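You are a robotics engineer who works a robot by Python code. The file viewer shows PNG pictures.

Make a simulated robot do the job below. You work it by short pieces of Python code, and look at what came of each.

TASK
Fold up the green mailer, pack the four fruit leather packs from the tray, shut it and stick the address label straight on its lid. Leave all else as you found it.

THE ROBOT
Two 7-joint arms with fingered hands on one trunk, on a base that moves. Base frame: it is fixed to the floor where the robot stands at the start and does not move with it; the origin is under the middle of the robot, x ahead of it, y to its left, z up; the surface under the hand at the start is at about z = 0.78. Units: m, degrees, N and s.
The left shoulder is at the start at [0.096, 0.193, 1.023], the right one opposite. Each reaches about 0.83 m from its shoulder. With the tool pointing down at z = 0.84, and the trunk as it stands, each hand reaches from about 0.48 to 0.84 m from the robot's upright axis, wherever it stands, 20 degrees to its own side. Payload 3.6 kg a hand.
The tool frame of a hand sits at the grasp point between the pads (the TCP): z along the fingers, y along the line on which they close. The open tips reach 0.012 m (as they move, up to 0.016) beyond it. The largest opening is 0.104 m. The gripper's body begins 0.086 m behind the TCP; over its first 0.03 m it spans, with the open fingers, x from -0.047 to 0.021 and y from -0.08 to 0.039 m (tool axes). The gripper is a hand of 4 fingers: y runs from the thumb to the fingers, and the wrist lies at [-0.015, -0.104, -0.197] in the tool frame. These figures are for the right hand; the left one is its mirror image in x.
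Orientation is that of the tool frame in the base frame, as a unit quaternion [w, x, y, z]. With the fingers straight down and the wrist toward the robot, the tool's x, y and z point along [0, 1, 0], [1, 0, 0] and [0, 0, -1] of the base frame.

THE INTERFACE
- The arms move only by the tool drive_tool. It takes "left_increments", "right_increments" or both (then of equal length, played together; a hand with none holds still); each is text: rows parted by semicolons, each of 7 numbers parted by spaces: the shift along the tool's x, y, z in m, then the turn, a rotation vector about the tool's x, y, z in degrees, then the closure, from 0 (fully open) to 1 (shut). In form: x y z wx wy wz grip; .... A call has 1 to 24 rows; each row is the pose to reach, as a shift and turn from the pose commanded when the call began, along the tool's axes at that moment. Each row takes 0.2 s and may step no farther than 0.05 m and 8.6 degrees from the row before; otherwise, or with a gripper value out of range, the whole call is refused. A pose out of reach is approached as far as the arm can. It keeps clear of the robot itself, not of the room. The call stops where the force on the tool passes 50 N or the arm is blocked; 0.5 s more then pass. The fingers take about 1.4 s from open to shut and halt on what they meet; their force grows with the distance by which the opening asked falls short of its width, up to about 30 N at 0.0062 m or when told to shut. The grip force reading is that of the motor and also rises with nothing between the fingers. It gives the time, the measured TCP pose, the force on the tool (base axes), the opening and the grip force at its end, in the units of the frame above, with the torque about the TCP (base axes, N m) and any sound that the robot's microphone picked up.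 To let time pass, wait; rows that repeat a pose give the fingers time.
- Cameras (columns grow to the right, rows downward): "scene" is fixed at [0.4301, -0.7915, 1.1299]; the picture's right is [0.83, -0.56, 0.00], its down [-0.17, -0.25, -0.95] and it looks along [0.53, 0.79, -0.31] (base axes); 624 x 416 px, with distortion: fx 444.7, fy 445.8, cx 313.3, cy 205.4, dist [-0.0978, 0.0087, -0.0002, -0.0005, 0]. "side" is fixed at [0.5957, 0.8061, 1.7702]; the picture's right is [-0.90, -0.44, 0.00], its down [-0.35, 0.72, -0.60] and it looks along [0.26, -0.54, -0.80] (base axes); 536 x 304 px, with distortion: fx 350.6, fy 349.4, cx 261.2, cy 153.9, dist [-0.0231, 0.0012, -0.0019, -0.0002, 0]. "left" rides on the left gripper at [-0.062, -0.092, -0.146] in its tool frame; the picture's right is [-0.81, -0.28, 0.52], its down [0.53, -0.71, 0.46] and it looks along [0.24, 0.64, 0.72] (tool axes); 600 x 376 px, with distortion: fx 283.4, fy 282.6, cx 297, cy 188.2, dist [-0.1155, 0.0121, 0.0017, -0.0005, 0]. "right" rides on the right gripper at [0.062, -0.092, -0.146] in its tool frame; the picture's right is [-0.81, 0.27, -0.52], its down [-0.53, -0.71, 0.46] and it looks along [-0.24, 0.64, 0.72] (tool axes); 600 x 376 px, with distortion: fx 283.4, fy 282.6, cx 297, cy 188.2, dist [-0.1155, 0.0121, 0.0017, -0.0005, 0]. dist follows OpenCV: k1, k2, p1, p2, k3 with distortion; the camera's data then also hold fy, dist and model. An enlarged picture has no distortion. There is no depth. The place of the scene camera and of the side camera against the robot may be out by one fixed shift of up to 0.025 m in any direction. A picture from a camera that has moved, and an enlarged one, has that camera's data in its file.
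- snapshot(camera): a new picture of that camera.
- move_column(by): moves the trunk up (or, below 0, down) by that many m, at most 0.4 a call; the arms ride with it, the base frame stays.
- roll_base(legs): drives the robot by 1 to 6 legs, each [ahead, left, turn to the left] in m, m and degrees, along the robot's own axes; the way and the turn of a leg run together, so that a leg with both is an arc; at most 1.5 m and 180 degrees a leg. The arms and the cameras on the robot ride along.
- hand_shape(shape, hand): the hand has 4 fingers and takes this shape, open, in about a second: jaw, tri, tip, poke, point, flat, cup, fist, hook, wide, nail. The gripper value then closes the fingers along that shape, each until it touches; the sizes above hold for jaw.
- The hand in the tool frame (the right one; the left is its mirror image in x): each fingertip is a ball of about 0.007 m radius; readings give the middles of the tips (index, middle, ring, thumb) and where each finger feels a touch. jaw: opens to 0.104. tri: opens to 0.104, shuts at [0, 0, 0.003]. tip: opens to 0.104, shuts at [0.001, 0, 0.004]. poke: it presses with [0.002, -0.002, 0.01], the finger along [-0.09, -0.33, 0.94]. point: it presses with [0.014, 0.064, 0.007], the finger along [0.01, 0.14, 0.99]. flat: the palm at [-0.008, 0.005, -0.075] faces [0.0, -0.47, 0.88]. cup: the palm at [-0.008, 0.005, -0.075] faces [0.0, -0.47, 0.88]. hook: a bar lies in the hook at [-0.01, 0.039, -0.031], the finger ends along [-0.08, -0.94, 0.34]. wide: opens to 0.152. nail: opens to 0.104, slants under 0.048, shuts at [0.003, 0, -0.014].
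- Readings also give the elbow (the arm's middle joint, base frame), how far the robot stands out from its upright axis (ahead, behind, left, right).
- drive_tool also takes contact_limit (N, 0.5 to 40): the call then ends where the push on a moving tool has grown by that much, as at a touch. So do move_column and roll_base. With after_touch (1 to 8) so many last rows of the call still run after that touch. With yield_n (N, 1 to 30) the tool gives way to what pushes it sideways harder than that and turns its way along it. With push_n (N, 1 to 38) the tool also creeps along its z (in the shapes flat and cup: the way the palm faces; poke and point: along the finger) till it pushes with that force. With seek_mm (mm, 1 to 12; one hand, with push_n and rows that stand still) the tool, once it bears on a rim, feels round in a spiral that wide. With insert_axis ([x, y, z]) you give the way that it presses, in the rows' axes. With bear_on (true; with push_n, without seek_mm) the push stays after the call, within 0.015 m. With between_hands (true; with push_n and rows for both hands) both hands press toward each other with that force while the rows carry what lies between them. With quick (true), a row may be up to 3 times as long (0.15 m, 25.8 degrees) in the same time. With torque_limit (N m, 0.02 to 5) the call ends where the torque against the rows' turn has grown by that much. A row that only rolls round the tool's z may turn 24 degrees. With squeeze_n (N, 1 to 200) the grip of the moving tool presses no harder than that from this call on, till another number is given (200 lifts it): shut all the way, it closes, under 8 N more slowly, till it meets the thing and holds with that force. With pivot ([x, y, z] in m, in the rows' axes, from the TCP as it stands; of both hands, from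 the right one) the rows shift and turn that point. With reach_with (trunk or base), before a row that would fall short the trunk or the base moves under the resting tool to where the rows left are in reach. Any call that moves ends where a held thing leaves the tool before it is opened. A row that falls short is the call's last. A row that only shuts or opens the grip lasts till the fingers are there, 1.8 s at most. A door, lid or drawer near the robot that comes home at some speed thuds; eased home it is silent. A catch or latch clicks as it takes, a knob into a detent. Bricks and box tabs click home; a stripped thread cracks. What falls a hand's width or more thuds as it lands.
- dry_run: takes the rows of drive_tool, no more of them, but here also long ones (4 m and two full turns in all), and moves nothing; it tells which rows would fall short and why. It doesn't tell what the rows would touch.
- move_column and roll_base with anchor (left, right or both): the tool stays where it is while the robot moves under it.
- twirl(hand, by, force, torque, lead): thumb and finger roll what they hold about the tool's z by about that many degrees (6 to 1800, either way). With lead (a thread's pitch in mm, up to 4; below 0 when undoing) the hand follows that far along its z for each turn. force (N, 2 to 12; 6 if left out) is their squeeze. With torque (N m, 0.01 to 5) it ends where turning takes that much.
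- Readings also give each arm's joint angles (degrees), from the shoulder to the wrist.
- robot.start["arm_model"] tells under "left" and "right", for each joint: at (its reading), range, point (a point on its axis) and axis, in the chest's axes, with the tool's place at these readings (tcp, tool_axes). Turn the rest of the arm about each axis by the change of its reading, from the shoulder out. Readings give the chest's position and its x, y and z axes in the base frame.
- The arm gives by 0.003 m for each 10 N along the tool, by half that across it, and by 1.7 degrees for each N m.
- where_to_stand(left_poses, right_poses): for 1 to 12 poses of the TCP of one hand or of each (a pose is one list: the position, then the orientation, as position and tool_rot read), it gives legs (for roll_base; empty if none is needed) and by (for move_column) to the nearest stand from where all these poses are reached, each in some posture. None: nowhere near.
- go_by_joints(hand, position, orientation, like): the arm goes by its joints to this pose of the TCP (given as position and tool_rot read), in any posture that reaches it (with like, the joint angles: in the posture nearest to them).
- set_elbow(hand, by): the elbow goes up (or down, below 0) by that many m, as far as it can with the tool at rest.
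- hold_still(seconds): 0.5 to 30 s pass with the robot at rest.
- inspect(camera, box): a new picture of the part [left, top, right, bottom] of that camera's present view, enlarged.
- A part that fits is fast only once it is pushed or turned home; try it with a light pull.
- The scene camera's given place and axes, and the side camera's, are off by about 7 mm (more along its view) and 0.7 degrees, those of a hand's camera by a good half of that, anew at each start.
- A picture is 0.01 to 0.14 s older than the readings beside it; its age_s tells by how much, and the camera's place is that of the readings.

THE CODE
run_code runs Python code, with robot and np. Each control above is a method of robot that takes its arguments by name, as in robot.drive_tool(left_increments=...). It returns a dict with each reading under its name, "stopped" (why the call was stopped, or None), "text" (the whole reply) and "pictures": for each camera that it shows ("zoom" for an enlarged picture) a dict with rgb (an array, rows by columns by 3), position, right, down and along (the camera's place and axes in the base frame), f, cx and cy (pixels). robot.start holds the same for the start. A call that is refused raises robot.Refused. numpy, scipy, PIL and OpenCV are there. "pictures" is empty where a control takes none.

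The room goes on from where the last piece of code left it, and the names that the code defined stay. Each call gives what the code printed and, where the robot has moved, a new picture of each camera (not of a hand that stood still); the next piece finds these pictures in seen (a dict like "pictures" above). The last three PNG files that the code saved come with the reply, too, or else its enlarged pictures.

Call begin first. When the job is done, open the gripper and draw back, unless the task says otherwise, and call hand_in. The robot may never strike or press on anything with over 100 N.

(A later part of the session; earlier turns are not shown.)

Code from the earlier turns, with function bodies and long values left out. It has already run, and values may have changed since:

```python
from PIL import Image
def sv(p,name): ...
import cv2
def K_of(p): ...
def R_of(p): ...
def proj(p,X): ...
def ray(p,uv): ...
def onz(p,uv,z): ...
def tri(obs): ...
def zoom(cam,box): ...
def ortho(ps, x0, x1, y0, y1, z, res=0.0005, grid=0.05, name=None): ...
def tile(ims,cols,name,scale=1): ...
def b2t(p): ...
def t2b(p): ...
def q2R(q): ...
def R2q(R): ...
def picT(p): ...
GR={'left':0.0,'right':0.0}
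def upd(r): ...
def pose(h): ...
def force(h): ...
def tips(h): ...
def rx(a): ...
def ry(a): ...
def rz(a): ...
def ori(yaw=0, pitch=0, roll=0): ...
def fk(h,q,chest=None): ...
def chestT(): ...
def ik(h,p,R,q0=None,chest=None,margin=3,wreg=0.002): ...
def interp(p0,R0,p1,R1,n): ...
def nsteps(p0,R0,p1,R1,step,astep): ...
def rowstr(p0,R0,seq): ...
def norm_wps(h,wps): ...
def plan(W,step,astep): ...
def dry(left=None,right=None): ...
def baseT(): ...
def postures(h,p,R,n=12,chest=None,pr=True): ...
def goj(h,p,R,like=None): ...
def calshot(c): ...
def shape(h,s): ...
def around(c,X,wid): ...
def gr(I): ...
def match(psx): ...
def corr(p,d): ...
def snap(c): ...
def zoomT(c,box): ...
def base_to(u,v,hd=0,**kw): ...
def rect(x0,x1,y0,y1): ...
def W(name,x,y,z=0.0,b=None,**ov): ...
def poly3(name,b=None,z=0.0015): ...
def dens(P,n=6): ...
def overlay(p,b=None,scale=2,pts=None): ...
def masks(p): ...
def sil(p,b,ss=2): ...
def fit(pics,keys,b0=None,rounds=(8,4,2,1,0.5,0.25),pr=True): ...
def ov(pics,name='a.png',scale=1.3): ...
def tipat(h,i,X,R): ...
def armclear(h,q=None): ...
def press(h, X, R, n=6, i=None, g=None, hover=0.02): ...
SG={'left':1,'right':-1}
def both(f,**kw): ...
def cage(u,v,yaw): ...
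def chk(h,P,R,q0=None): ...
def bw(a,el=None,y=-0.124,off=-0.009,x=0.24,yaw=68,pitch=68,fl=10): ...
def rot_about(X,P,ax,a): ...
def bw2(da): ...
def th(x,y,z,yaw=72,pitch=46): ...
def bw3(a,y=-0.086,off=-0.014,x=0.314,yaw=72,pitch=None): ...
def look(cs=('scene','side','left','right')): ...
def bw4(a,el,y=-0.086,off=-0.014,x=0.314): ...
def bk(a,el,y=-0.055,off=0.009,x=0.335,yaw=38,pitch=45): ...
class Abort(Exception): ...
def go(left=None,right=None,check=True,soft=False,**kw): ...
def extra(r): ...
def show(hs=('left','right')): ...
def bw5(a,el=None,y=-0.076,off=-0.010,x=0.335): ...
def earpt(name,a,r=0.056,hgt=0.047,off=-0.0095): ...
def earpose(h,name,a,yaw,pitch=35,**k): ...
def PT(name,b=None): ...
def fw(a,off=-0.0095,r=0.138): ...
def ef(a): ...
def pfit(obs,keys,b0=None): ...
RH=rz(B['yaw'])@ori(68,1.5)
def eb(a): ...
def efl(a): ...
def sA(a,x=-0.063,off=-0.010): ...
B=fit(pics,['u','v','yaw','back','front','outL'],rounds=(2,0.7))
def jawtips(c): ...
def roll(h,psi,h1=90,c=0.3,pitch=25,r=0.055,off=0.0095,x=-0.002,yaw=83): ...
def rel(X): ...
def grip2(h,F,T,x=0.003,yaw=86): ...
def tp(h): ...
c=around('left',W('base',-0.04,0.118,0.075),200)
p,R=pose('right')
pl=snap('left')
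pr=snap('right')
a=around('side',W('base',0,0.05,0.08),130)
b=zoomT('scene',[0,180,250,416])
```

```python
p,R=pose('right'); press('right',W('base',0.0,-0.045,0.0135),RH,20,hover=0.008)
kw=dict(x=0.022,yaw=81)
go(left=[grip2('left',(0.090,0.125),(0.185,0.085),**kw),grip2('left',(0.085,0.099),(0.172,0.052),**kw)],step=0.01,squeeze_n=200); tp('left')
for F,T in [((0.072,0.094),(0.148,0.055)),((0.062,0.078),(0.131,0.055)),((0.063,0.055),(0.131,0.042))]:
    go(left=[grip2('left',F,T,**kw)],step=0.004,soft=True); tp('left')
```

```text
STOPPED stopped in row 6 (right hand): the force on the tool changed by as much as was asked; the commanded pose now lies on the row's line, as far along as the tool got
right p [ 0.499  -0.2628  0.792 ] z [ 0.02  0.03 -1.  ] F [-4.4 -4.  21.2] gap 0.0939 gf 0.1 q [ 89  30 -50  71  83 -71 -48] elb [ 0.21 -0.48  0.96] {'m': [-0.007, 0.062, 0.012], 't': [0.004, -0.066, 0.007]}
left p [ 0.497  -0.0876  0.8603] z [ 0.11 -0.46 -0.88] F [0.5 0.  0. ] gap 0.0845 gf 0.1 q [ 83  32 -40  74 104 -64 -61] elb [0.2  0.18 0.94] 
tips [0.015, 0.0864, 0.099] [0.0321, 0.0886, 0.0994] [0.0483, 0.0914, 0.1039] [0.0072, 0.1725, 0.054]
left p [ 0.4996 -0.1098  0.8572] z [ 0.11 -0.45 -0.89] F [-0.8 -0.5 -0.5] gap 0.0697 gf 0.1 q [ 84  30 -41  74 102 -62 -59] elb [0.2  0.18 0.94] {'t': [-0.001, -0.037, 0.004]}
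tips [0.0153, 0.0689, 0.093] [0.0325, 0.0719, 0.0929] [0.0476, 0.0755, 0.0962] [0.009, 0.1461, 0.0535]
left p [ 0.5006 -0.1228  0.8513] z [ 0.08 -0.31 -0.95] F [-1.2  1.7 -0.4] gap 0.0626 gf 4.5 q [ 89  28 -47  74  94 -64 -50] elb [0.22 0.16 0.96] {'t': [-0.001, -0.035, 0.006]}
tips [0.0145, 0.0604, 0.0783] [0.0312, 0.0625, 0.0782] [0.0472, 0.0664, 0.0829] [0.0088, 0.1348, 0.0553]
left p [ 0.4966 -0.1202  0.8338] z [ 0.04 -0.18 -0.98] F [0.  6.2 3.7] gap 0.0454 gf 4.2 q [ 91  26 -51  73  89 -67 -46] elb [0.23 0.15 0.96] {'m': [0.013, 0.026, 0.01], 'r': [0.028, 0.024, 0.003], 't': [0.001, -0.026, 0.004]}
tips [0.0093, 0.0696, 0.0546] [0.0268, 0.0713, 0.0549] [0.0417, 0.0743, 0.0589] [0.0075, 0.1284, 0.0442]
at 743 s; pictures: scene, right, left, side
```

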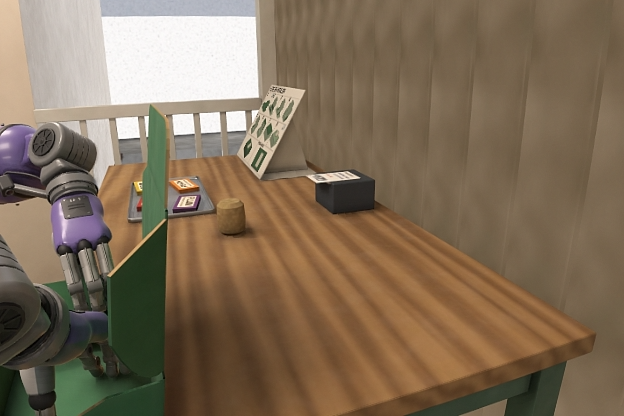

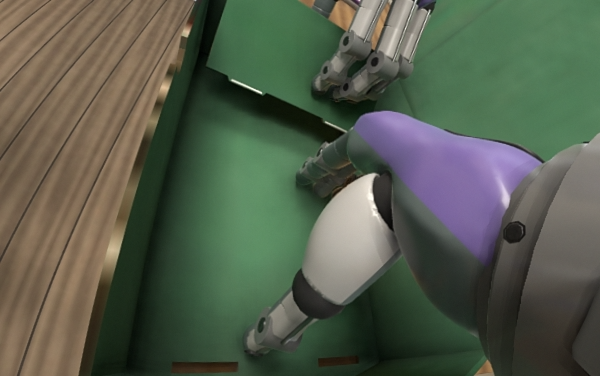

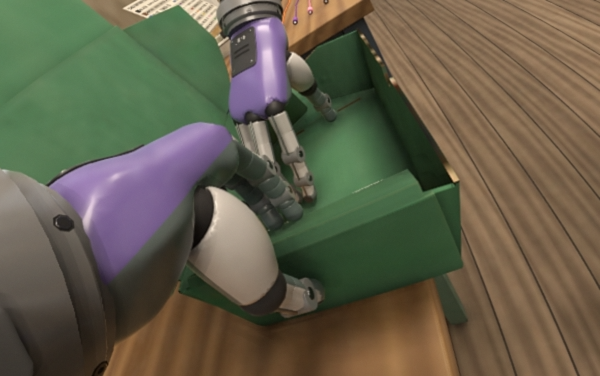

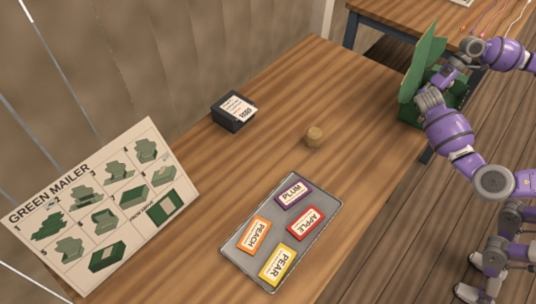

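```python
def nudge(h,d,g=None,n=2,**kw):
    p,R=pose(h); return go(**{h:[(p+np.array(d,float),R,g)]*n},step=0.003,soft=True,**kw)
nudge('left',[0,0.002,-0.004])
for i in range(6):
    F=force('left')
    if F[2]>10: break
    nudge('left',[0,np.clip((F[1]+1)*0.0004,-0.002,0.002),-0.003])
tp('left'); show()
```

```text
left p [ 0.4985 -0.1212  0.8301] z [ 0.05 -0.18 -0.98] F [-1.1  0.7  1.9] gap 0.0483 gf 0.6 q [ 92  27 -53  72  90 -66 -47] elb [0.23 0.16 0.97] {'r': [0.028, 0.024, 0.004], 't': [-0.002, -0.027, 0.004]}
left p [ 0.4974 -0.1198  0.8259] z [ 0.05 -0.18 -0.98] F [-0.9  0.4  2.3] gap 0.0482 gf 0.6 q [ 91  27 -53  72  90 -65 -48] elb [0.22 0.16 0.97] {'r': [0.028, 0.024, 0.003], 't': [-0.002, -0.026, 0.004]}
left p [ 0.4978 -0.1178  0.8249] z [ 0.05 -0.18 -0.98] F [ 0.1 -0.2  3. ] gap 0.0479 gf 1.0 q [ 91  27 -53  72  90 -65 -48] elb [0.22 0.16 0.96] {'r': [0.028, 0.025, 0.003], 't': [-0.001, -0.026, 0.004]}
left p [ 0.4983 -0.1183  0.8219] z [ 0.05 -0.18 -0.98] F [-0.8 -0.1  2.6] gap 0.0479 gf 0.7 q [ 91  27 -53  72  90 -65 -49] elb [0.23 0.16 0.96] {'m': [0.012, 0.025, 0.008], 'r': [0.028, 0.025, 0.003], 't': [-0.001, -0.026, 0.004]}
left p [ 0.4986 -0.1192  0.8172] z [ 0.05 -0.19 -0.98] F [-0.8 -0.7  3.3] gap 0.0481 gf 0.7 q [ 90  27 -53  71  90 -65 -49] elb [0.22 0.15 0.96] {'m': [0.012, 0.025, 0.006], 'r': [0.028, 0.026, 0.003], 't': [-0.001, -0.026, 0.004]}
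left p [ 0.4995 -0.119   0.8155] z [ 0.05 -0.19 -0.98] F [-0.1 -0.8  4. ] gap 0.0487 gf 1.4 q [ 90  26 -53  71  90 -65 -49] elb [0.23 0.16 0.96] {'m': [0.012, 0.027, 0.007], 'r': [0.028, 0.027, 0.003], 't': [-0.001, -0.026, 0.004]}
left p [ 0.4976 -0.12    0.8135] z [ 0.05 -0.19 -0.98] F [ 0.1 -1.2  3.6] gap 0.0484 gf 1.2 q [ 90  26 -52  71  90 -64 -50] elb [0.22 0.15 0.96] {'m': [0.013, 0.027, 0.007], 'r': [0.029, 0.027, 0.003], 't': [-0.002, -0.025, 0.004]}
tips [0.011, 0.0675, 0.0353] [0.0279, 0.0692, 0.0344] [0.0445, 0.072, 0.0389] [0.0077, 0.1288, 0.0242]
left p [ 0.4976 -0.12    0.8135] z [ 0.05 -0.19 -0.98] F [ 0.1 -1.2  3.6] gap 0.0484 gf 1.2 q [ 90  26 -52  71  90 -64 -50] elb [0.22 0.15 0.96] {'m': [0.013, 0.027, 0.007], 'r': [0.029, 0.027, 0.003], 't': [-0.002, -0.025, 0.004]}
right p [ 0.4984 -0.2625  0.7916] z [ 0.02  0.03 -1.  ] F [-1.8 -2.5 19.2] gap 0.0937 gf 0.0 q [ 89  30 -50  71  83 -71 -48] elb [ 0.21 -0.48  0.96] {'m': [-0.008, 0.062, 0.011], 't': [0.003, -0.066, 0.007]}
at 753 s; pictures: scene, left, side
```

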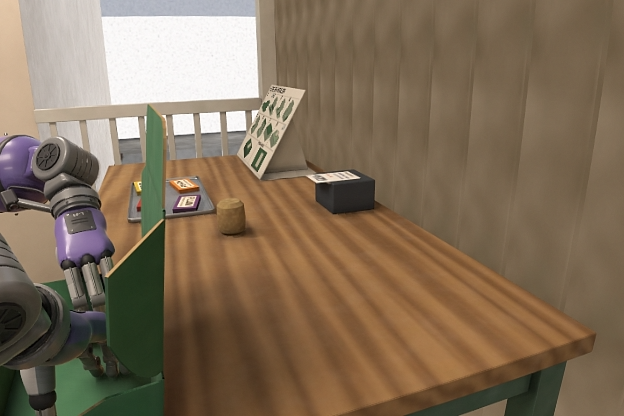

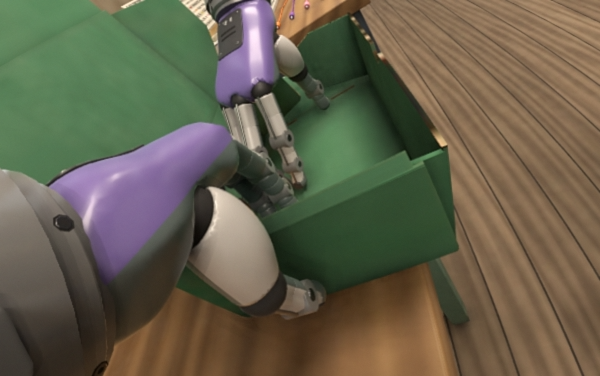

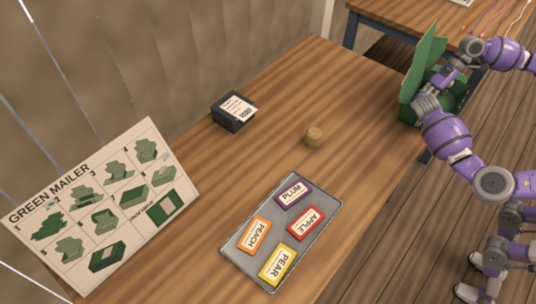

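```python
print(GR)
for c in (0.54,0.60,0.66):
    F=force('left')
    r=nudge('left',[0,0.003,-0.001 if F[2]<8 else 0.001],g=c,n=3); tp('left')
    if force('left')[2]>18: break
c=around('left',W('base',-0.06,0.118,0.075),130); d=zoomT('right',[170,0,430,160]); tile([c['rgb'],d['rgb']],2,'t.png',1.3)
```

```text
{'left': 0.4785433103588086, 'right': 0.0}
left p [ 0.4974 -0.1157  0.8127] z [ 0.05 -0.19 -0.98] F [-0.  -2.8  4.1] gap 0.0491 gf 0.0 q [ 90  27 -52  71  91 -64 -50] elb [0.22 0.16 0.96] {'i': [-0.005, 0.026, 0.007], 'm': [0.013, 0.028, 0.006], 'r': [0.029, 0.028, 0.004]}
tips [0.0112, 0.0718, 0.0346] [0.0279, 0.0716, 0.0339] [0.0449, 0.0756, 0.0389] [0.008, 0.1331, 0.0234]
left p [ 0.4989 -0.1146  0.8116] z [ 0.05 -0.19 -0.98] F [-0.1 -5.5  5. ] gap 0.0459 gf 5.2 q [ 90  27 -52  71  91 -65 -51] elb [0.22 0.15 0.96] {'i': [-0.005, 0.027, 0.006], 'm': [0.012, 0.027, 0.006], 'r': [0.028, 0.029, 0.002], 't': [-0.001, -0.021, 0.004]}
tips [0.0129, 0.0725, 0.0334] [0.0294, 0.0725, 0.033] [0.0458, 0.076, 0.0387] [0.0101, 0.1294, 0.0227]
left p [ 0.4978 -0.1109  0.8109] z [ 0.05 -0.19 -0.98] F [ 1.4 -7.2  4.7] gap 0.0453 gf 5.0 q [ 90  27 -52  71  91 -65 -51] elb [0.22 0.16 0.96] {'i': [-0.006, 0.026, 0.007], 'm': [0.012, 0.029, 0.006], 'r': [0.028, 0.03, 0.002], 't': [-0.001, -0.02, 0.004]}
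tips [0.0121, 0.0768, 0.0326] [0.0291, 0.0756, 0.0327] [0.0458, 0.0786, 0.0366] [0.0093, 0.1334, 0.0221]
at 759 s; pictures: scene, left, side, t.png
```

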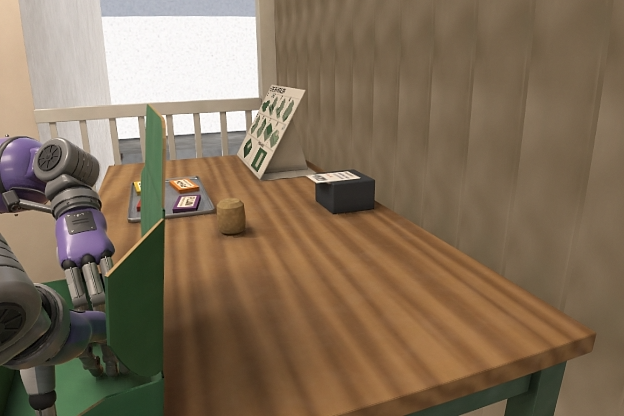

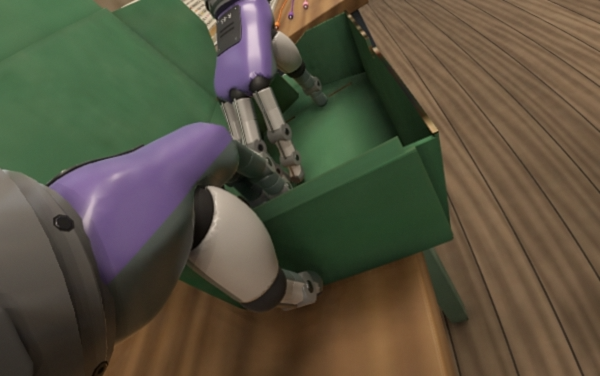

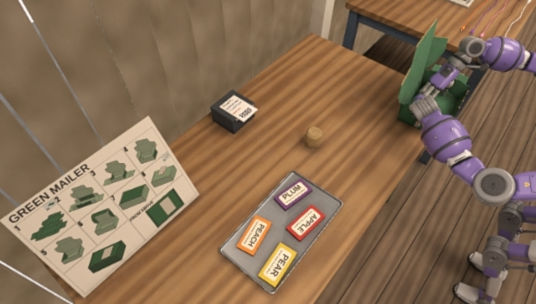

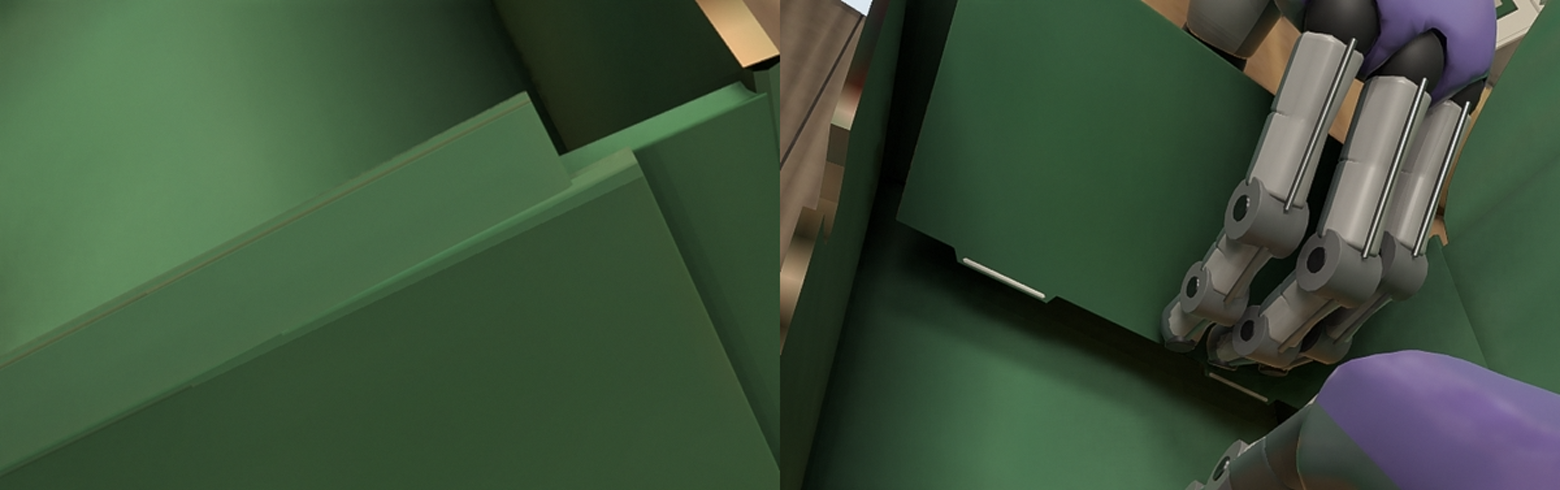

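```python
for i in range(6):
    F=force('left')
    if F[2]>8 and abs(F[1]+1)<1.5: break
    nudge('left',[0,np.clip((F[1]+1)*0.0005,-0.003,0.002),np.clip((F[2]-10)*0.0004,-0.002,0.002)])
tp('left')
Rr=rz(B['yaw'])@ori(22,6)
def ridge(h,x,y,z,R,c):
    f=jawtips(c)[0]+np.array([SG[h]*0.0025,0,0]); return (W('base',x,y,z)-R@f,R,c)
P=ridge('right',-0.045,0.117,0.092,Rr,0.5); print(P[0])
p,R=pose('right')
wp=[(p+[-0.005,0,0.04],R,0.2),(p+[-0.025,0.0,0.11],R,0.4),(np.array([0.43,-0.21,0.92]),rz(B['yaw'])@ori(35,6),0.5),(P[0]+[0,0,0.03],Rr,0.5),P]
print(dry(right=wp))
```

```text
left p [ 0.4986 -0.1145  0.809 ] z [ 0.05 -0.19 -0.98] F [ 0.8 -2.2  7.5] gap 0.0438 gf 9.8 q [ 90  27 -52  71  91 -65 -51] elb [0.22 0.16 0.96] {'i': [-0.004, 0.026, 0.007], 'm': [0.012, 0.027, 0.006], 'r': [0.028, 0.028, 0.003], 't': [-0.001, -0.021, 0.004]}
left p [ 0.4974 -0.1137  0.8104] z [ 0.05 -0.18 -0.98] F [ 1.3 -1.5  7.2] gap 0.0427 gf 19.9 q [ 90  27 -52  71  91 -65 -51] elb [0.22 0.15 0.96] {'i': [-0.005, 0.023, 0.004], 'm': [0.012, 0.027, 0.007], 'r': [0.028, 0.028, 0.002], 't': [-0.002, -0.021, 0.003]}
left p [ 0.4975 -0.1139  0.8104] z [ 0.05 -0.19 -0.98] F [-2.4 -1.7 10. ] gap 0.0395 gf 18.0 q [ 90  27 -52  70  91 -65 -51] elb [0.22 0.15 0.96] {'i': [-0.005, 0.022, 0.004], 'm': [0.013, 0.026, 0.008], 'r': [0.028, 0.026, 0.002], 't': [-0.001, -0.021, 0.003]}
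tips [0.0104, 0.0784, 0.031] [0.028, 0.0762, 0.0323] [0.0452, 0.0786, 0.0363] [0.0088, 0.1303, 0.0231]
[ 0.408  -0.1198  0.873 ]
every row is in reach
right fingertips at the last pose, as now bent (base frame): [[0.423, -0.195, 0.863], [0.427, -0.211, 0.862], [0.431, -0.227, 0.866], [0.309, -0.228, 0.855]]
{'stopped': None, 'text': 'every row is in reach\nright fingertips at the last pose, as now bent (base frame): [[0.423, -0.195, 0.863], [0.427, -0.211, 0.862], [0.431, -0.227, 0.866], [0.309, -0.228, 0.855]]', 'every row is in reach': '', 'right fingertips at the last pose, as now bent (base frame)': [[0.423, -0.195, 0.863], [0.427, -0.211, 0.862], [0.431, -0.227, 0.866], [0.309, -0.228, 0.855]], 'pictures': {}}
at 765 s; pictures: scene, left, side
```

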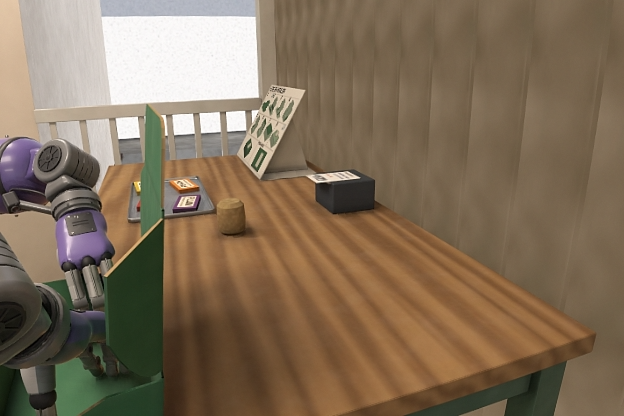

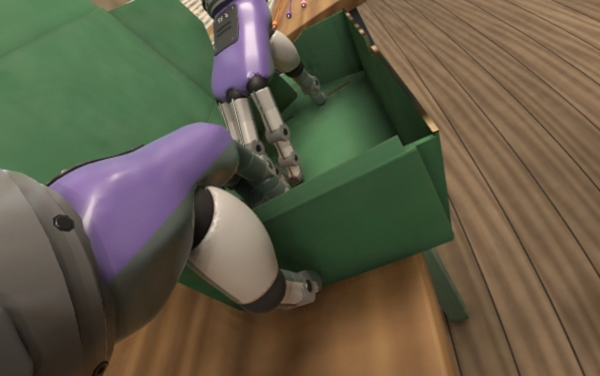

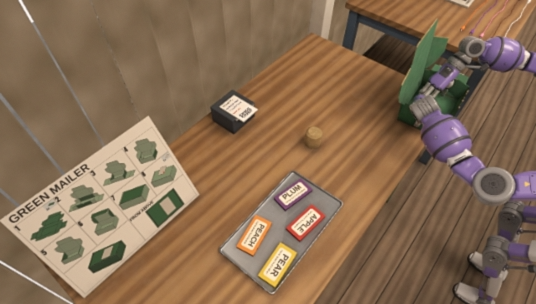

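```python
for i in range(3):
    F=force('left')
    nudge('left',[0,np.clip((F[1]+1)*0.0005,-0.003,0.003),np.clip((F[2]-10)*0.0004,-0.002,0.002)],g=0.75,n=5); tp('left')
c=around('left',W('base',-0.06,0.118,0.075),130); d=zoomT('right',[170,0,430,160]); tile([c['rgb'],d['rgb']],2,'t.png',1.3)
```

```text
left p [ 0.4974 -0.1129  0.8079] z [ 0.05 -0.18 -0.98] F [-1.7  3.  10.5] gap 0.0357 gf 29.7 q [ 90  27 -52  70  91 -65 -51] elb [0.22 0.15 0.96] {'i': [-0.005, 0.022, 0.005], 'm': [0.013, 0.026, 0.008], 'r': [0.03, 0.026, 0.001], 't': [-0.001, -0.02, 0.003]}
tips [0.0103, 0.0794, 0.0284] [0.0269, 0.0783, 0.0286] [0.0447, 0.0812, 0.0325] [0.0086, 0.129, 0.0208]
left p [ 0.4972 -0.1125  0.8078] z [ 0.05 -0.19 -0.98] F [-0.1 -2.   8.8] gap 0.0357 gf 30.0 q [ 90  27 -52  70  91 -65 -51] elb [0.22 0.16 0.96] {'i': [-0.005, 0.022, 0.005], 'm': [0.013, 0.026, 0.008], 'r': [0.029, 0.026, 0.001], 't': [-0.001, -0.02, 0.003]}
tips [0.0101, 0.0798, 0.0283] [0.0267, 0.0787, 0.0285] [0.0445, 0.0816, 0.0323] [0.0085, 0.1293, 0.0207]
left p [ 0.4972 -0.1124  0.8078] z [ 0.05 -0.19 -0.98] F [ 0.3 -2.7  9.1] gap 0.0357 gf 30.4 q [ 90  27 -52  70  91 -65 -51] elb [0.22 0.16 0.96] {'i': [-0.005, 0.022, 0.006], 'm': [0.013, 0.025, 0.008], 'r': [0.029, 0.026, 0.001], 't': [-0.001, -0.019, 0.003]}
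tips [0.0101, 0.0799, 0.0283] [0.0267, 0.0788, 0.0285] [0.0445, 0.0817, 0.0323] [0.0084, 0.1294, 0.0207]
at 772 s; pictures: scene, left, side, t.png
```

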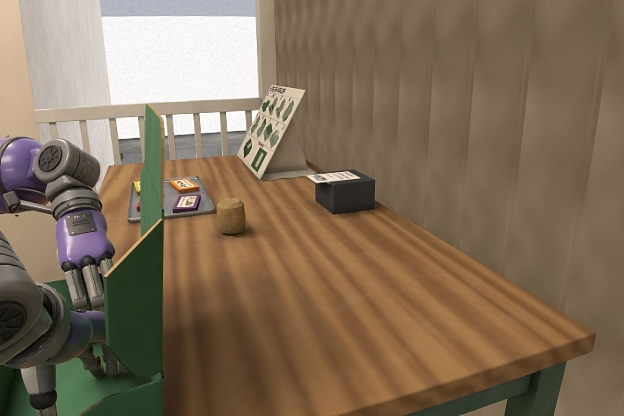

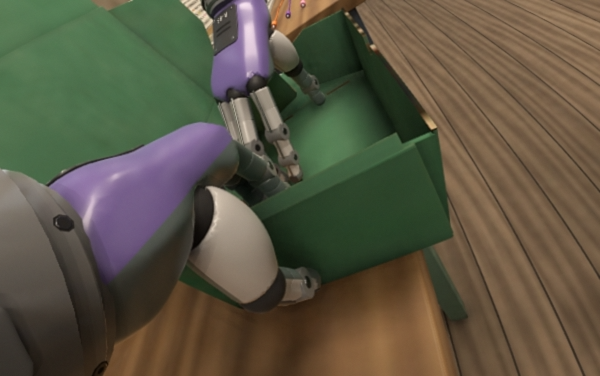

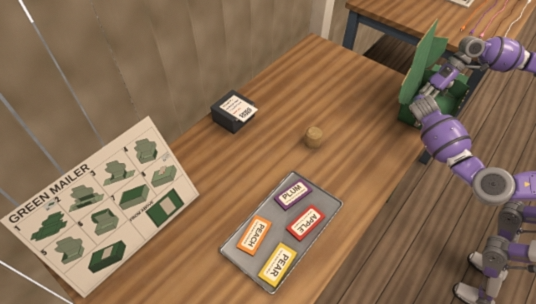

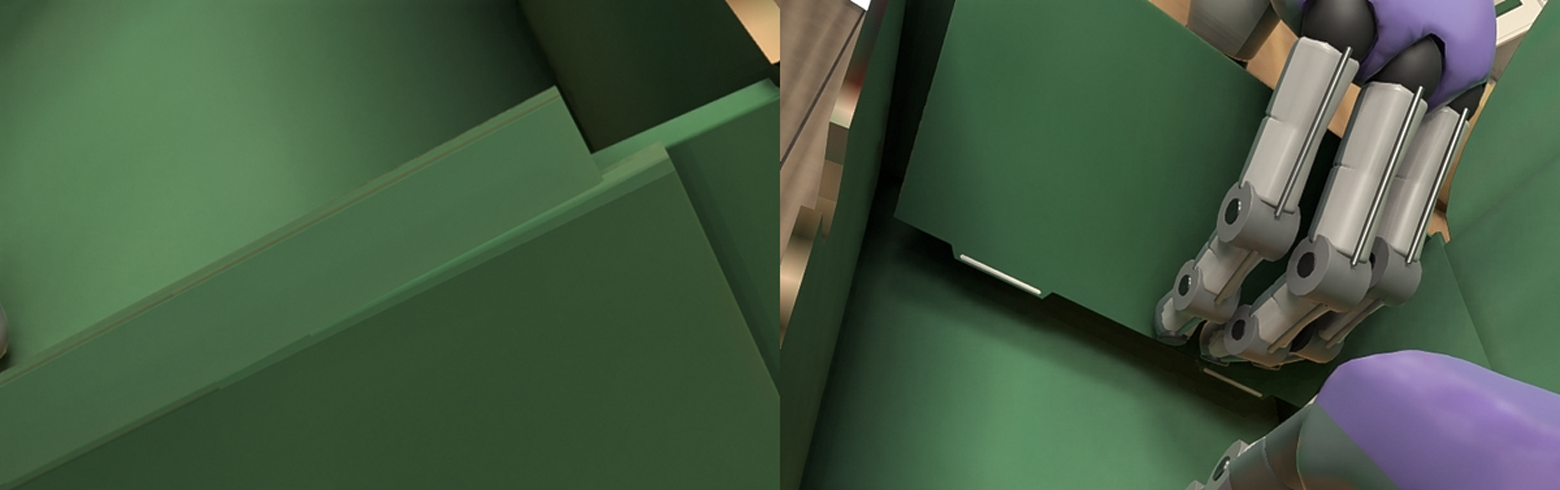

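```python
nudge('left',[0,0,0],g=0.7,n=3,squeeze_n=12)
p,R=pose('right'); go(right=[(p+[0,0,0.012],R)],step=0.004); show()
p,R=pose('right')
P=ridge('right',-0.047,0.118,0.092,Rr,0.5)
go(right=[(p+[-0.005,0,0.035],R,0.2),(p+[-0.025,0.0,0.105],R,0.4)],step=0.012)
go(right=[(np.array([0.42,-0.21,0.915]),rz(B['yaw'])@ori(35,6),0.5),(P[0]+[-0.012,-0.01,0.03],Rr,0.5)],step=0.012); show(); tp('right')
```

```text
left p [ 0.4977 -0.1147  0.8103] z [ 0.05 -0.18 -0.98] F [ 1.7 -2.8  1. ] gap 0.0383 gf 13.3 q [ 90  27 -52  70  91 -65 -52] elb [0.22 0.16 0.96] {'i': [-0.005, 0.021, 0.006], 'm': [0.012, 0.024, 0.006], 'r': [0.028, 0.025, 0.002], 't': [-0.001, -0.022, 0.004]}
right p [ 0.4976 -0.2619  0.7932] z [ 0.01  0.03 -1.  ] F [-0.6  0.9  1.8] gap 0.093 gf 0.1 q [ 89  30 -50  71  83 -71 -47] elb [ 0.22 -0.48  0.96] {'m': [-0.008, 0.059, 0.012], 't': [0.0, -0.056, 0.009]}
left p [ 0.4979 -0.1147  0.8104] z [ 0.05 -0.18 -0.98] F [-0.1 -1.8  2.8] gap 0.0383 gf 12.3 q [ 90  27 -52  71  91 -65 -52] elb [0.22 0.15 0.96] {'i': [-0.006, 0.021, 0.006], 'm': [0.011, 0.024, 0.005], 'r': [0.027, 0.025, 0.002], 't': [-0.001, -0.021, 0.005]}
right p [ 0.4976 -0.2619  0.7932] z [ 0.01  0.03 -1.  ] F [-0.6  0.9  1.8] gap 0.093 gf 0.1 q [ 89  30 -50  71  83 -71 -47] elb [ 0.22 -0.48  0.96] {'m': [-0.008, 0.059, 0.012], 't': [0.0, -0.056, 0.009]}
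right p [ 0.4735 -0.2632  0.8978] z [ 0.01  0.03 -1.  ] F [-0.9 -0.4  0.1] gap 0.0574 gf 0.0 q [ 95  34 -46  84  85 -81 -34] elb [ 0.22 -0.51  0.99] 
right p [ 0.3928 -0.1282  0.9028] z [ 0.09  0.05 -0.99] F [ 0.6 -0.9 -0.2] gap 0.0515 gf 0.1 q [ 90  23 -57 120  37 -91  46] elb [ 0.23 -0.45  0.95] 
left p [ 0.4977 -0.1126  0.8106] z [ 0.05 -0.18 -0.98] F [-0.2  0.7  3.3] gap 0.0368 gf 12.1 q [ 90  27 -52  71  91 -65 -51] elb [0.22 0.16 0.96] {'i': [-0.006, 0.021, 0.006], 'm': [0.011, 0.023, 0.006], 'r': [0.028, 0.024, 0.002], 't': [-0.001, -0.022, 0.005]}
right p [ 0.3928 -0.1282  0.9028] z [ 0.09  0.05 -0.99] F [ 0.6 -0.9 -0.2] gap 0.0515 gf 0.1 q [ 90  23 -57 120  37 -91  46] elb [ 0.23 -0.45  0.95] 
tips [-0.0643, 0.1185, 0.1215] [-0.0582, 0.102, 0.1219] [-0.0515, 0.087, 0.1254] [-0.1245, 0.0869, 0.1163]
at 783 s; pictures: scene, right, side
```

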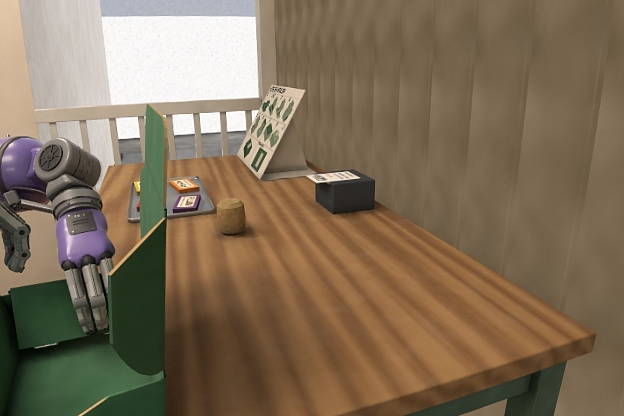

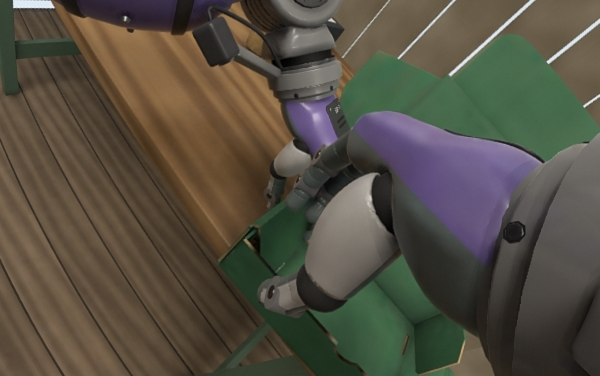

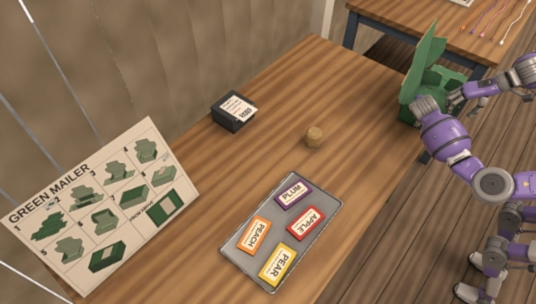

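```python
B.update(outL=90,spL=55,inL=98,front=80)
c=around('right',W('base',-0.06,0.115,0.06),150); d=zoomT('scene',[0,220,200,400]); e=around('side',W('base',0,0.05,0.08),130)
tile([overlay(c,scale=1.3),cv2.resize(c['rgb'],None,fx=1.3,fy=1.3),cv2.resize(d['rgb'],None,fx=1.1,fy=1.1),overlay(e,scale=1.3)],2,'t.png'); tp('left')
```

```text
tips [0.0104, 0.081, 0.0308] [0.027, 0.0788, 0.0318] [0.0441, 0.0821, 0.0355] [0.0101, 0.1313, 0.0221]
at 783 s; pictures: t.png
```

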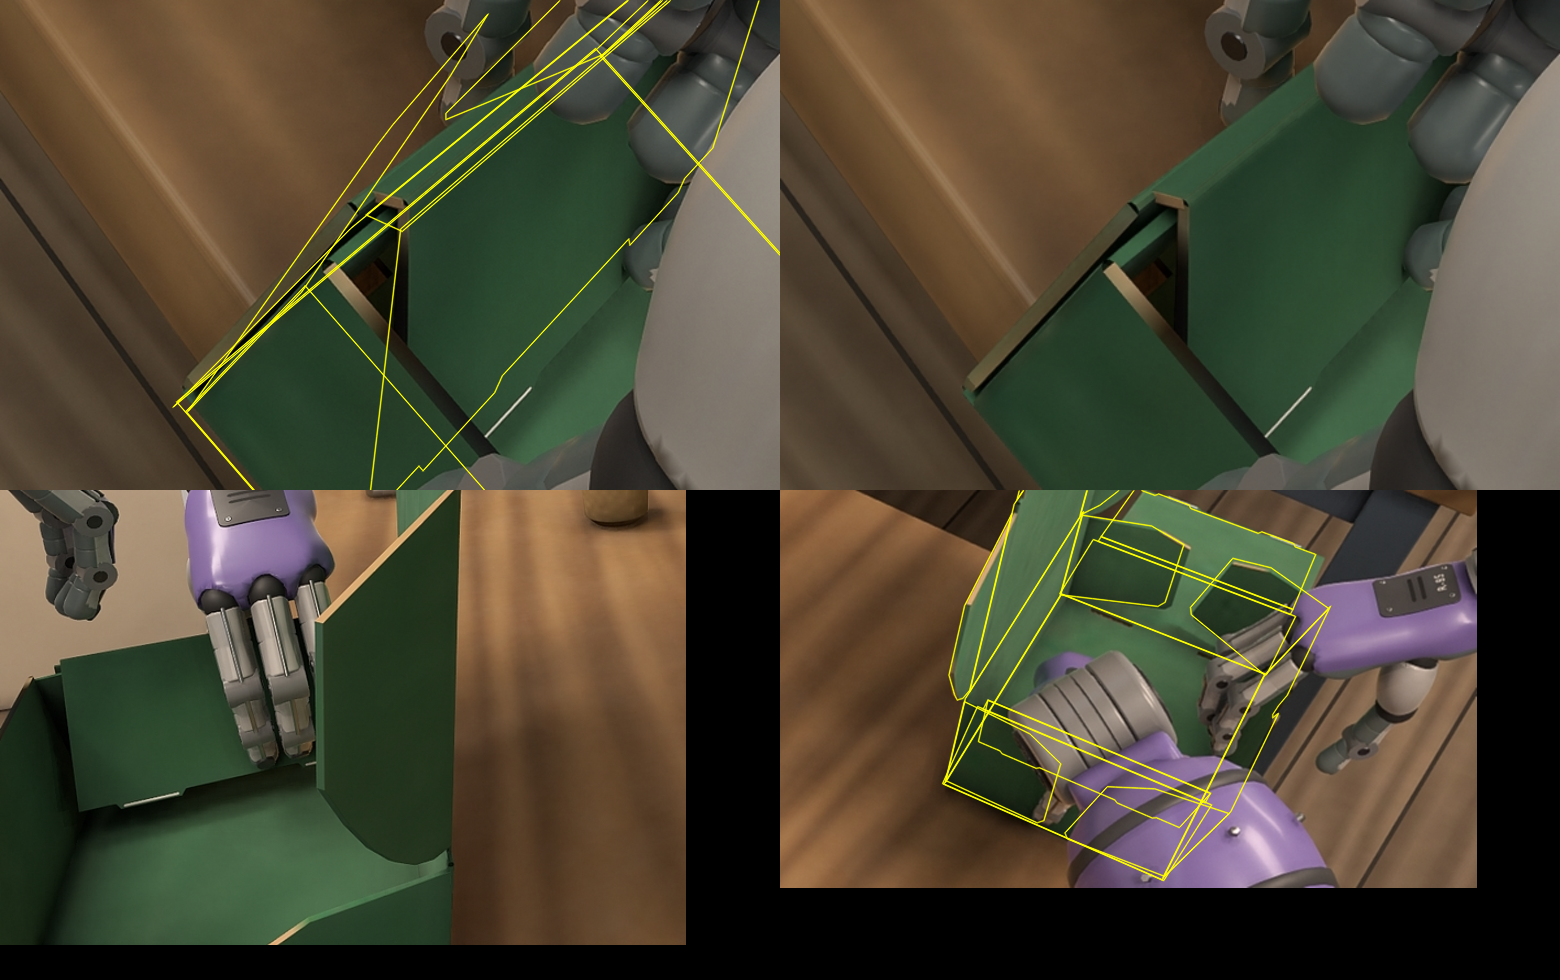

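```python
P=ridge('right',-0.047,0.1195,0.092,Rr,0.5)
go(right=[(P[0]+[0,0,0.012],Rr,0.5)]*2,step=0.008); tp('right')
go(right=[(P[0]+[0,0,-0.012],Rr,0.5)],step=0.002,contact_limit=4); tp('right'); show()
c=around('right',W('base',-0.05,0.115,0.08),130); Image.fromarray(c['rgb']).save('t.png')
```

```text
right p [ 0.4072 -0.118   0.884 ] z [ 0.1   0.05 -0.99] F [-0.9  0.9 -0.3] gap 0.0515 gf 0.1 q [ 90  22 -60 116  34 -88  46] elb [ 0.23 -0.44  0.95] 
tips [-0.0489, 0.1272, 0.1029] [-0.043, 0.1107, 0.1033] [-0.0364, 0.0956, 0.107] [-0.1093, 0.0961, 0.0974]
   STOPPED stopped in row 12 (right hand): the force on the tool changed by as much as was asked; the commanded pose now lies on the row's line, as far along as the tool got
right p [ 0.4044 -0.117   0.867 ] z [ 0.1   0.05 -0.99] F [-0.1  1.7  1.6] gap 0.0522 gf 0.0 q [ 88  22 -61 116  32 -86  46] elb [ 0.22 -0.45  0.94] {'i': [0.002, 0.034, 0.009], 'm': [-0.007, 0.031, 0.012]}
tips [-0.0509, 0.1281, 0.0857] [-0.0465, 0.1119, 0.0862] [-0.0391, 0.0968, 0.0901] [-0.112, 0.0973, 0.0803]
left p [ 0.4983 -0.1124  0.8093] z [ 0.05 -0.19 -0.98] F [-0.4 -0.8  0.6] gap 0.038 gf 12.7 q [ 90  27 -52  71  91 -65 -52] elb [0.22 0.16 0.96] {'i': [-0.006, 0.021, 0.007], 'm': [0.012, 0.023, 0.005], 'r': [0.028, 0.024, 0.002], 't': [-0.001, -0.021, 0.004]}
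right p [ 0.4044 -0.117   0.867 ] z [ 0.1   0.05 -0.99] F [-0.1  1.7  1.6] gap 0.0522 gf 0.0 q [ 88  22 -61 116  32 -86  46] elb [ 0.22 -0.45  0.94] {'i': [0.002, 0.034, 0.009], 'm': [-0.007, 0.031, 0.012]}
at 788 s; pictures: scene, right, side, t.png
```

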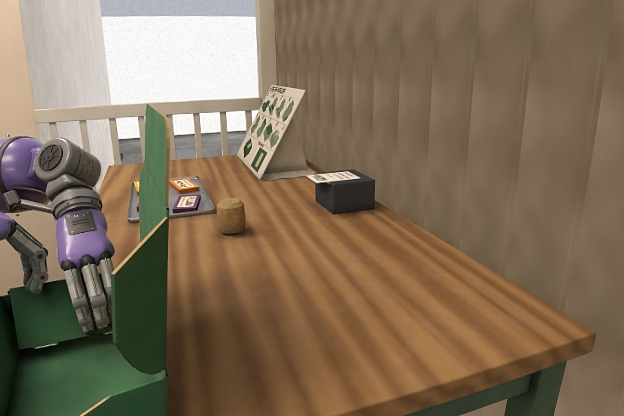

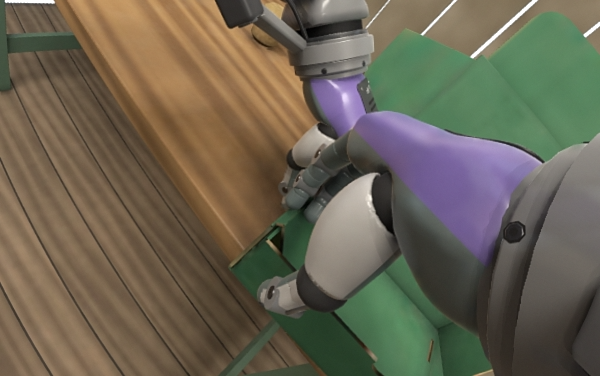

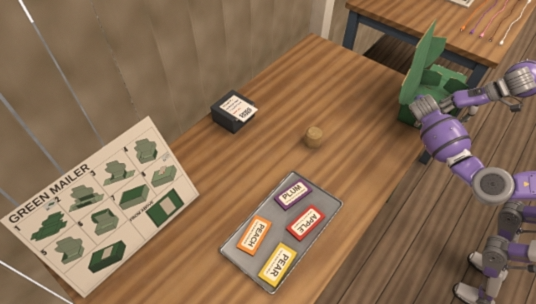

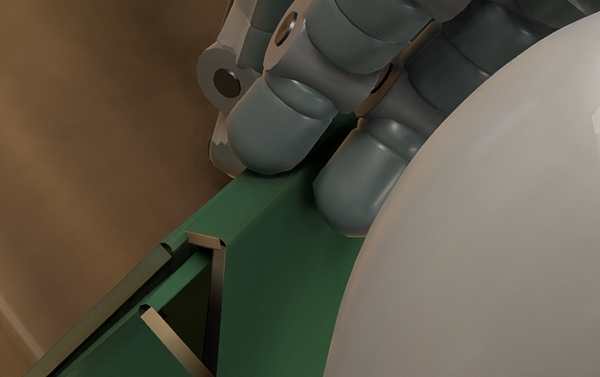

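```python
p,R=pose('right'); go(right=[(p,R)]*8,push_n=25,bear_on=True,soft=True); tp('right')
nudge('left',[0,0,0],g=0.58,n=4); show(); tp('right'); tp('left')
c=around('right',W('base',-0.05,0.115,0.08),130); Image.fromarray(c['rgb']).save('t.png')
```

```text
right p [ 0.4043 -0.116   0.8647] z [ 0.13  0.07 -0.99] F [-7.3 -3.3 25.6] gap 0.0517 gf 0.1 q [ 86  23 -61 116  30 -84  46] elb [ 0.22 -0.44  0.94] {'i': [0.003, 0.035, 0.011], 'm': [-0.007, 0.029, 0.011]}
tips [-0.052, 0.1285, 0.0847] [-0.0466, 0.1128, 0.0857] [-0.0392, 0.098, 0.0888] [-0.1119, 0.0984, 0.0768]
left p [ 0.4961 -0.1127  0.8099] z [ 0.05 -0.19 -0.98] F [ 0.4 -0.7  0.6] gap 0.0431 gf 0.0 q [ 90  27 -52  71  91 -65 -52] elb [0.22 0.16 0.96] {'m': [0.012, 0.022, 0.006], 'r': [0.029, 0.024, 0.002]}
left p [ 0.4961 -0.1127  0.8099] z [ 0.05 -0.19 -0.98] F [ 0.4 -0.7  0.6] gap 0.0431 gf 0.0 q [ 90  27 -52  71  91 -65 -52] elb [0.22 0.16 0.96] {'m': [0.012, 0.022, 0.006], 'r': [0.029, 0.024, 0.002]}
right p [ 0.4051 -0.1151  0.8644] z [ 0.13  0.06 -0.99] F [-8.2 -2.5 25.1] gap 0.0524 gf 0.1 q [ 86  23 -61 116  30 -84  46] elb [ 0.22 -0.44  0.94] {'i': [0.004, 0.036, 0.01], 'm': [-0.008, 0.032, 0.012]}
tips [-0.05, 0.1296, 0.0849] [-0.0441, 0.1124, 0.0846] [-0.0383, 0.0989, 0.0886] [-0.1109, 0.099, 0.0765]
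tips [0.0091, 0.0779, 0.0302] [0.0257, 0.079, 0.0313] [0.0437, 0.0809, 0.0352] [0.0072, 0.1353, 0.0206]
at 792 s; pictures: scene, left, side, t.png
```

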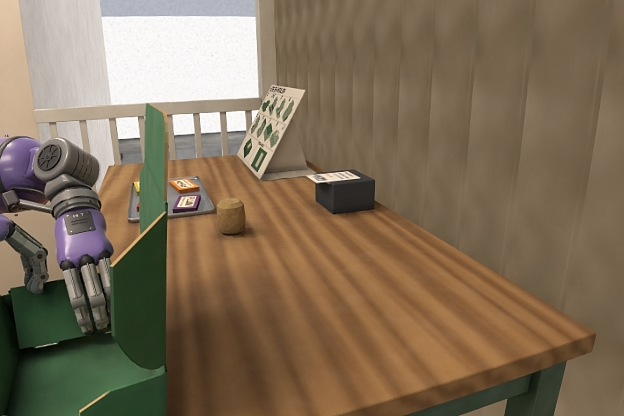

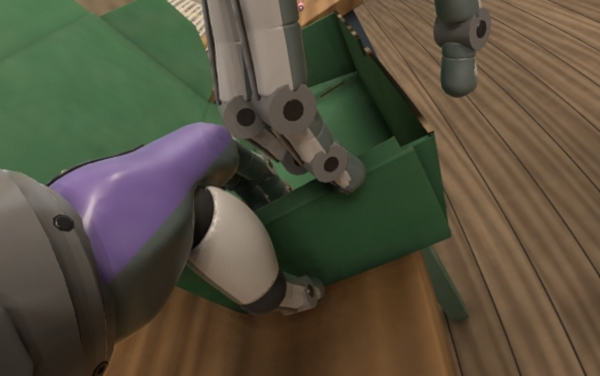

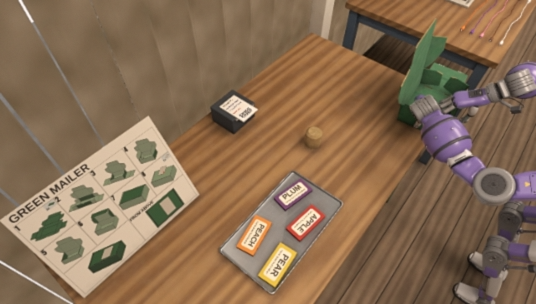

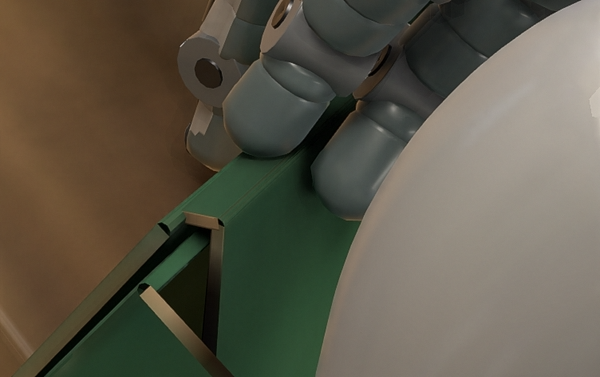

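```python
for c in (0.64,0.70):
    nudge('left',[0,0.001,0],g=c,n=5,squeeze_n=7); tp('left'); tp('right')
show(['right'])
c=around('right',W('base',-0.05,0.115,0.08),130); Image.fromarray(c['rgb']).save('t.png')
```

```text
left p [ 0.4962 -0.1126  0.8099] z [ 0.05 -0.19 -0.98] F [0.4 0.5 0.6] gap 0.0365 gf 1.6 q [ 90  27 -52  70  91 -65 -52] elb [0.22 0.16 0.96] {'i': [-0.005, 0.019, 0.007], 'm': [0.012, 0.021, 0.006], 'r': [0.029, 0.022, 0.002], 't': [-0.002, -0.02, 0.004]}
tips [0.0083, 0.0802, 0.0306] [0.026, 0.0809, 0.0315] [0.0411, 0.0839, 0.0346] [0.0076, 0.1323, 0.0207]
tips [-0.0495, 0.1293, 0.085] [-0.0448, 0.1128, 0.0846] [-0.0379, 0.0986, 0.0887] [-0.1105, 0.0987, 0.0766]
left p [ 0.4978 -0.1111  0.8095] z [ 0.05 -0.18 -0.98] F [-0.   1.8  0.9] gap 0.0358 gf 7.2 q [ 90  27 -52  70  91 -65 -52] elb [0.22 0.16 0.96] {'i': [-0.006, 0.018, 0.006], 'm': [0.012, 0.022, 0.006], 'r': [0.029, 0.021, 0.002], 't': [-0.002, -0.018, 0.004]}
tips [0.0104, 0.084, 0.0297] [0.0277, 0.0828, 0.0306] [0.044, 0.0861, 0.0344] [0.0099, 0.1312, 0.021]
tips [-0.0487, 0.1286, 0.0855] [-0.044, 0.1121, 0.0851] [-0.0371, 0.0979, 0.0892] [-0.1097, 0.0982, 0.0771]
right p [ 0.4064 -0.1159  0.865 ] z [ 0.13  0.06 -0.99] F [-6.8 -2.1 25.1] gap 0.0523 gf 0.1 q [ 86  23 -61 116  30 -84  46] elb [ 0.22 -0.44  0.94] {'i': [0.002, 0.036, 0.009], 'm': [-0.007, 0.033, 0.012]}
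at 795 s; pictures: scene, left, side, t.png
```

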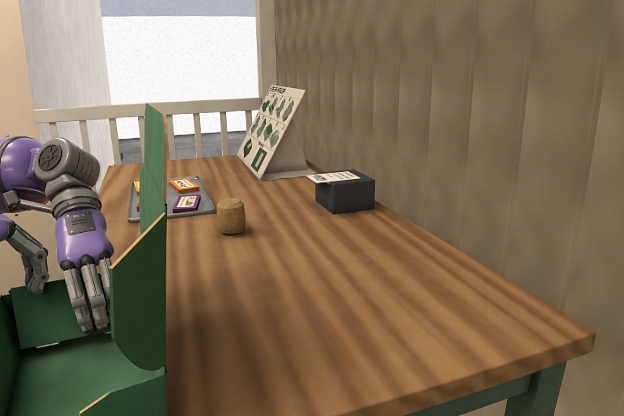

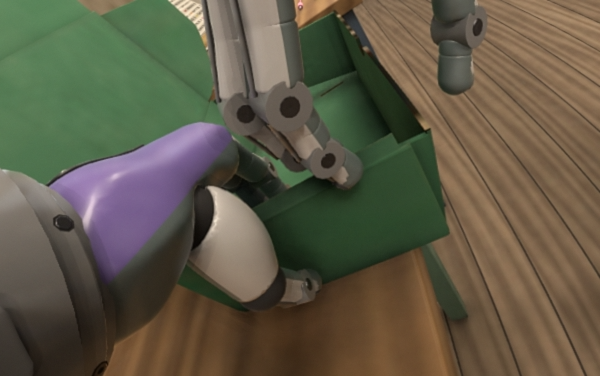

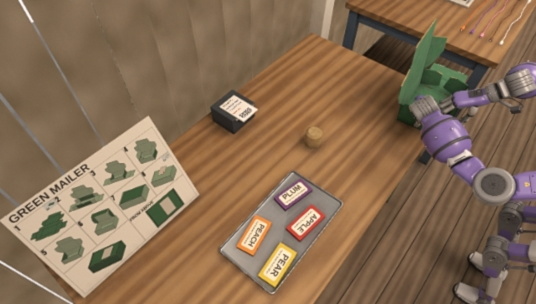

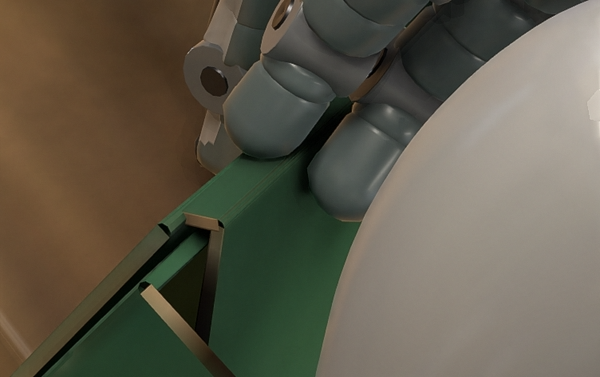

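```python
p,R=pose('right'); go(right=[(p+[0,0,0.013],R)],step=0.004,quiet=True)
Pt=tipat('right',0,W('base',-0.045,0.1222,0.096),Rr)
go(right=[(Pt,Rr)]*2,step=0.004); tp('right')
go(right=[(Pt+[0,0,-0.016],Rr)],step=0.002,contact_limit=4); tp('right')
c0=around('right',W('base',-0.05,0.115,0.08),130)
p,R=pose('right'); go(right=[(p,R)]*8,push_n=22,bear_on=True,soft=True); tp('right')
nudge('left',[0,0,0],g=0.6,n=4); show(['right']); tp('right'); tp('left')
c=around('right',W('base',-0.05,0.115,0.08),130); tile([c0['rgb'],c['rgb']],2,'t.png',1.3)
```

```text
right p [ 0.4097 -0.1221  0.8738] z [ 0.09  0.04 -1.  ] F [-1.4  2.4 -2.4] gap 0.0531 gf 0.0 q [ 88  22 -59 115  34 -86  44] elb [ 0.23 -0.45  0.95] {'i': [0.002, 0.036, 0.01], 'm': [-0.007, 0.033, 0.012]}
tips [-0.0466, 0.1226, 0.0922] [-0.04, 0.1075, 0.0929] [-0.0342, 0.0916, 0.0965] [-0.1072, 0.0915, 0.0874]
   STOPPED stopped in row 6 (right hand): the force on the tool changed by as much as was asked; the commanded pose now lies on the row's line, as far along as the tool got
right p [ 0.4091 -0.1235  0.8674] z [ 0.09  0.05 -1.  ] F [-2.8  1.5  0.5] gap 0.0517 gf 0.1 q [ 88  23 -60 115  33 -85  44] elb [ 0.22 -0.45  0.94] {'i': [0.002, 0.034, 0.011], 'm': [-0.007, 0.032, 0.011]}
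tips [-0.048, 0.1207, 0.0868] [-0.042, 0.1057, 0.0873] [-0.0349, 0.0904, 0.0901] [-0.1079, 0.0901, 0.081]
right p [ 0.4103 -0.1231  0.8645] z [ 0.12  0.06 -0.99] F [-11.5  -3.3  21.9] gap 0.0509 gf 0.0 q [ 86  23 -60 115  31 -83  45] elb [ 0.22 -0.45  0.94] {'i': [0.002, 0.034, 0.01], 'm': [-0.007, 0.032, 0.011]}
tips [-0.0485, 0.1209, 0.0844] [-0.0414, 0.1048, 0.0857] [-0.0338, 0.0904, 0.0885] [-0.1065, 0.0907, 0.0767]
left p [ 0.4977 -0.1111  0.8108] z [ 0.05 -0.19 -0.98] F [ 0.5 -0.4  0.4] gap 0.0405 gf 0.0 q [ 90  27 -52  71  91 -65 -52] elb [0.22 0.16 0.96] 
right p [ 0.4159 -0.121   0.8649] z [ 0.13  0.07 -0.99] F [ 2.2  1.2 22.4] gap 0.0534 gf 0.0 q [ 86  23 -60 115  30 -82  45] elb [ 0.22 -0.45  0.94] {'i': [0.002, 0.037, 0.01], 'm': [-0.008, 0.034, 0.011]}
tips [-0.0398, 0.124, 0.086] [-0.0339, 0.1072, 0.086] [-0.0281, 0.0919, 0.0891] [-0.1007, 0.0924, 0.0768]
tips [0.0096, 0.078, 0.0315] [0.0275, 0.0811, 0.0312] [0.0442, 0.0843, 0.0357] [0.0085, 0.135, 0.0226]
at 804 s; pictures: scene, right, left, side, t.png
```

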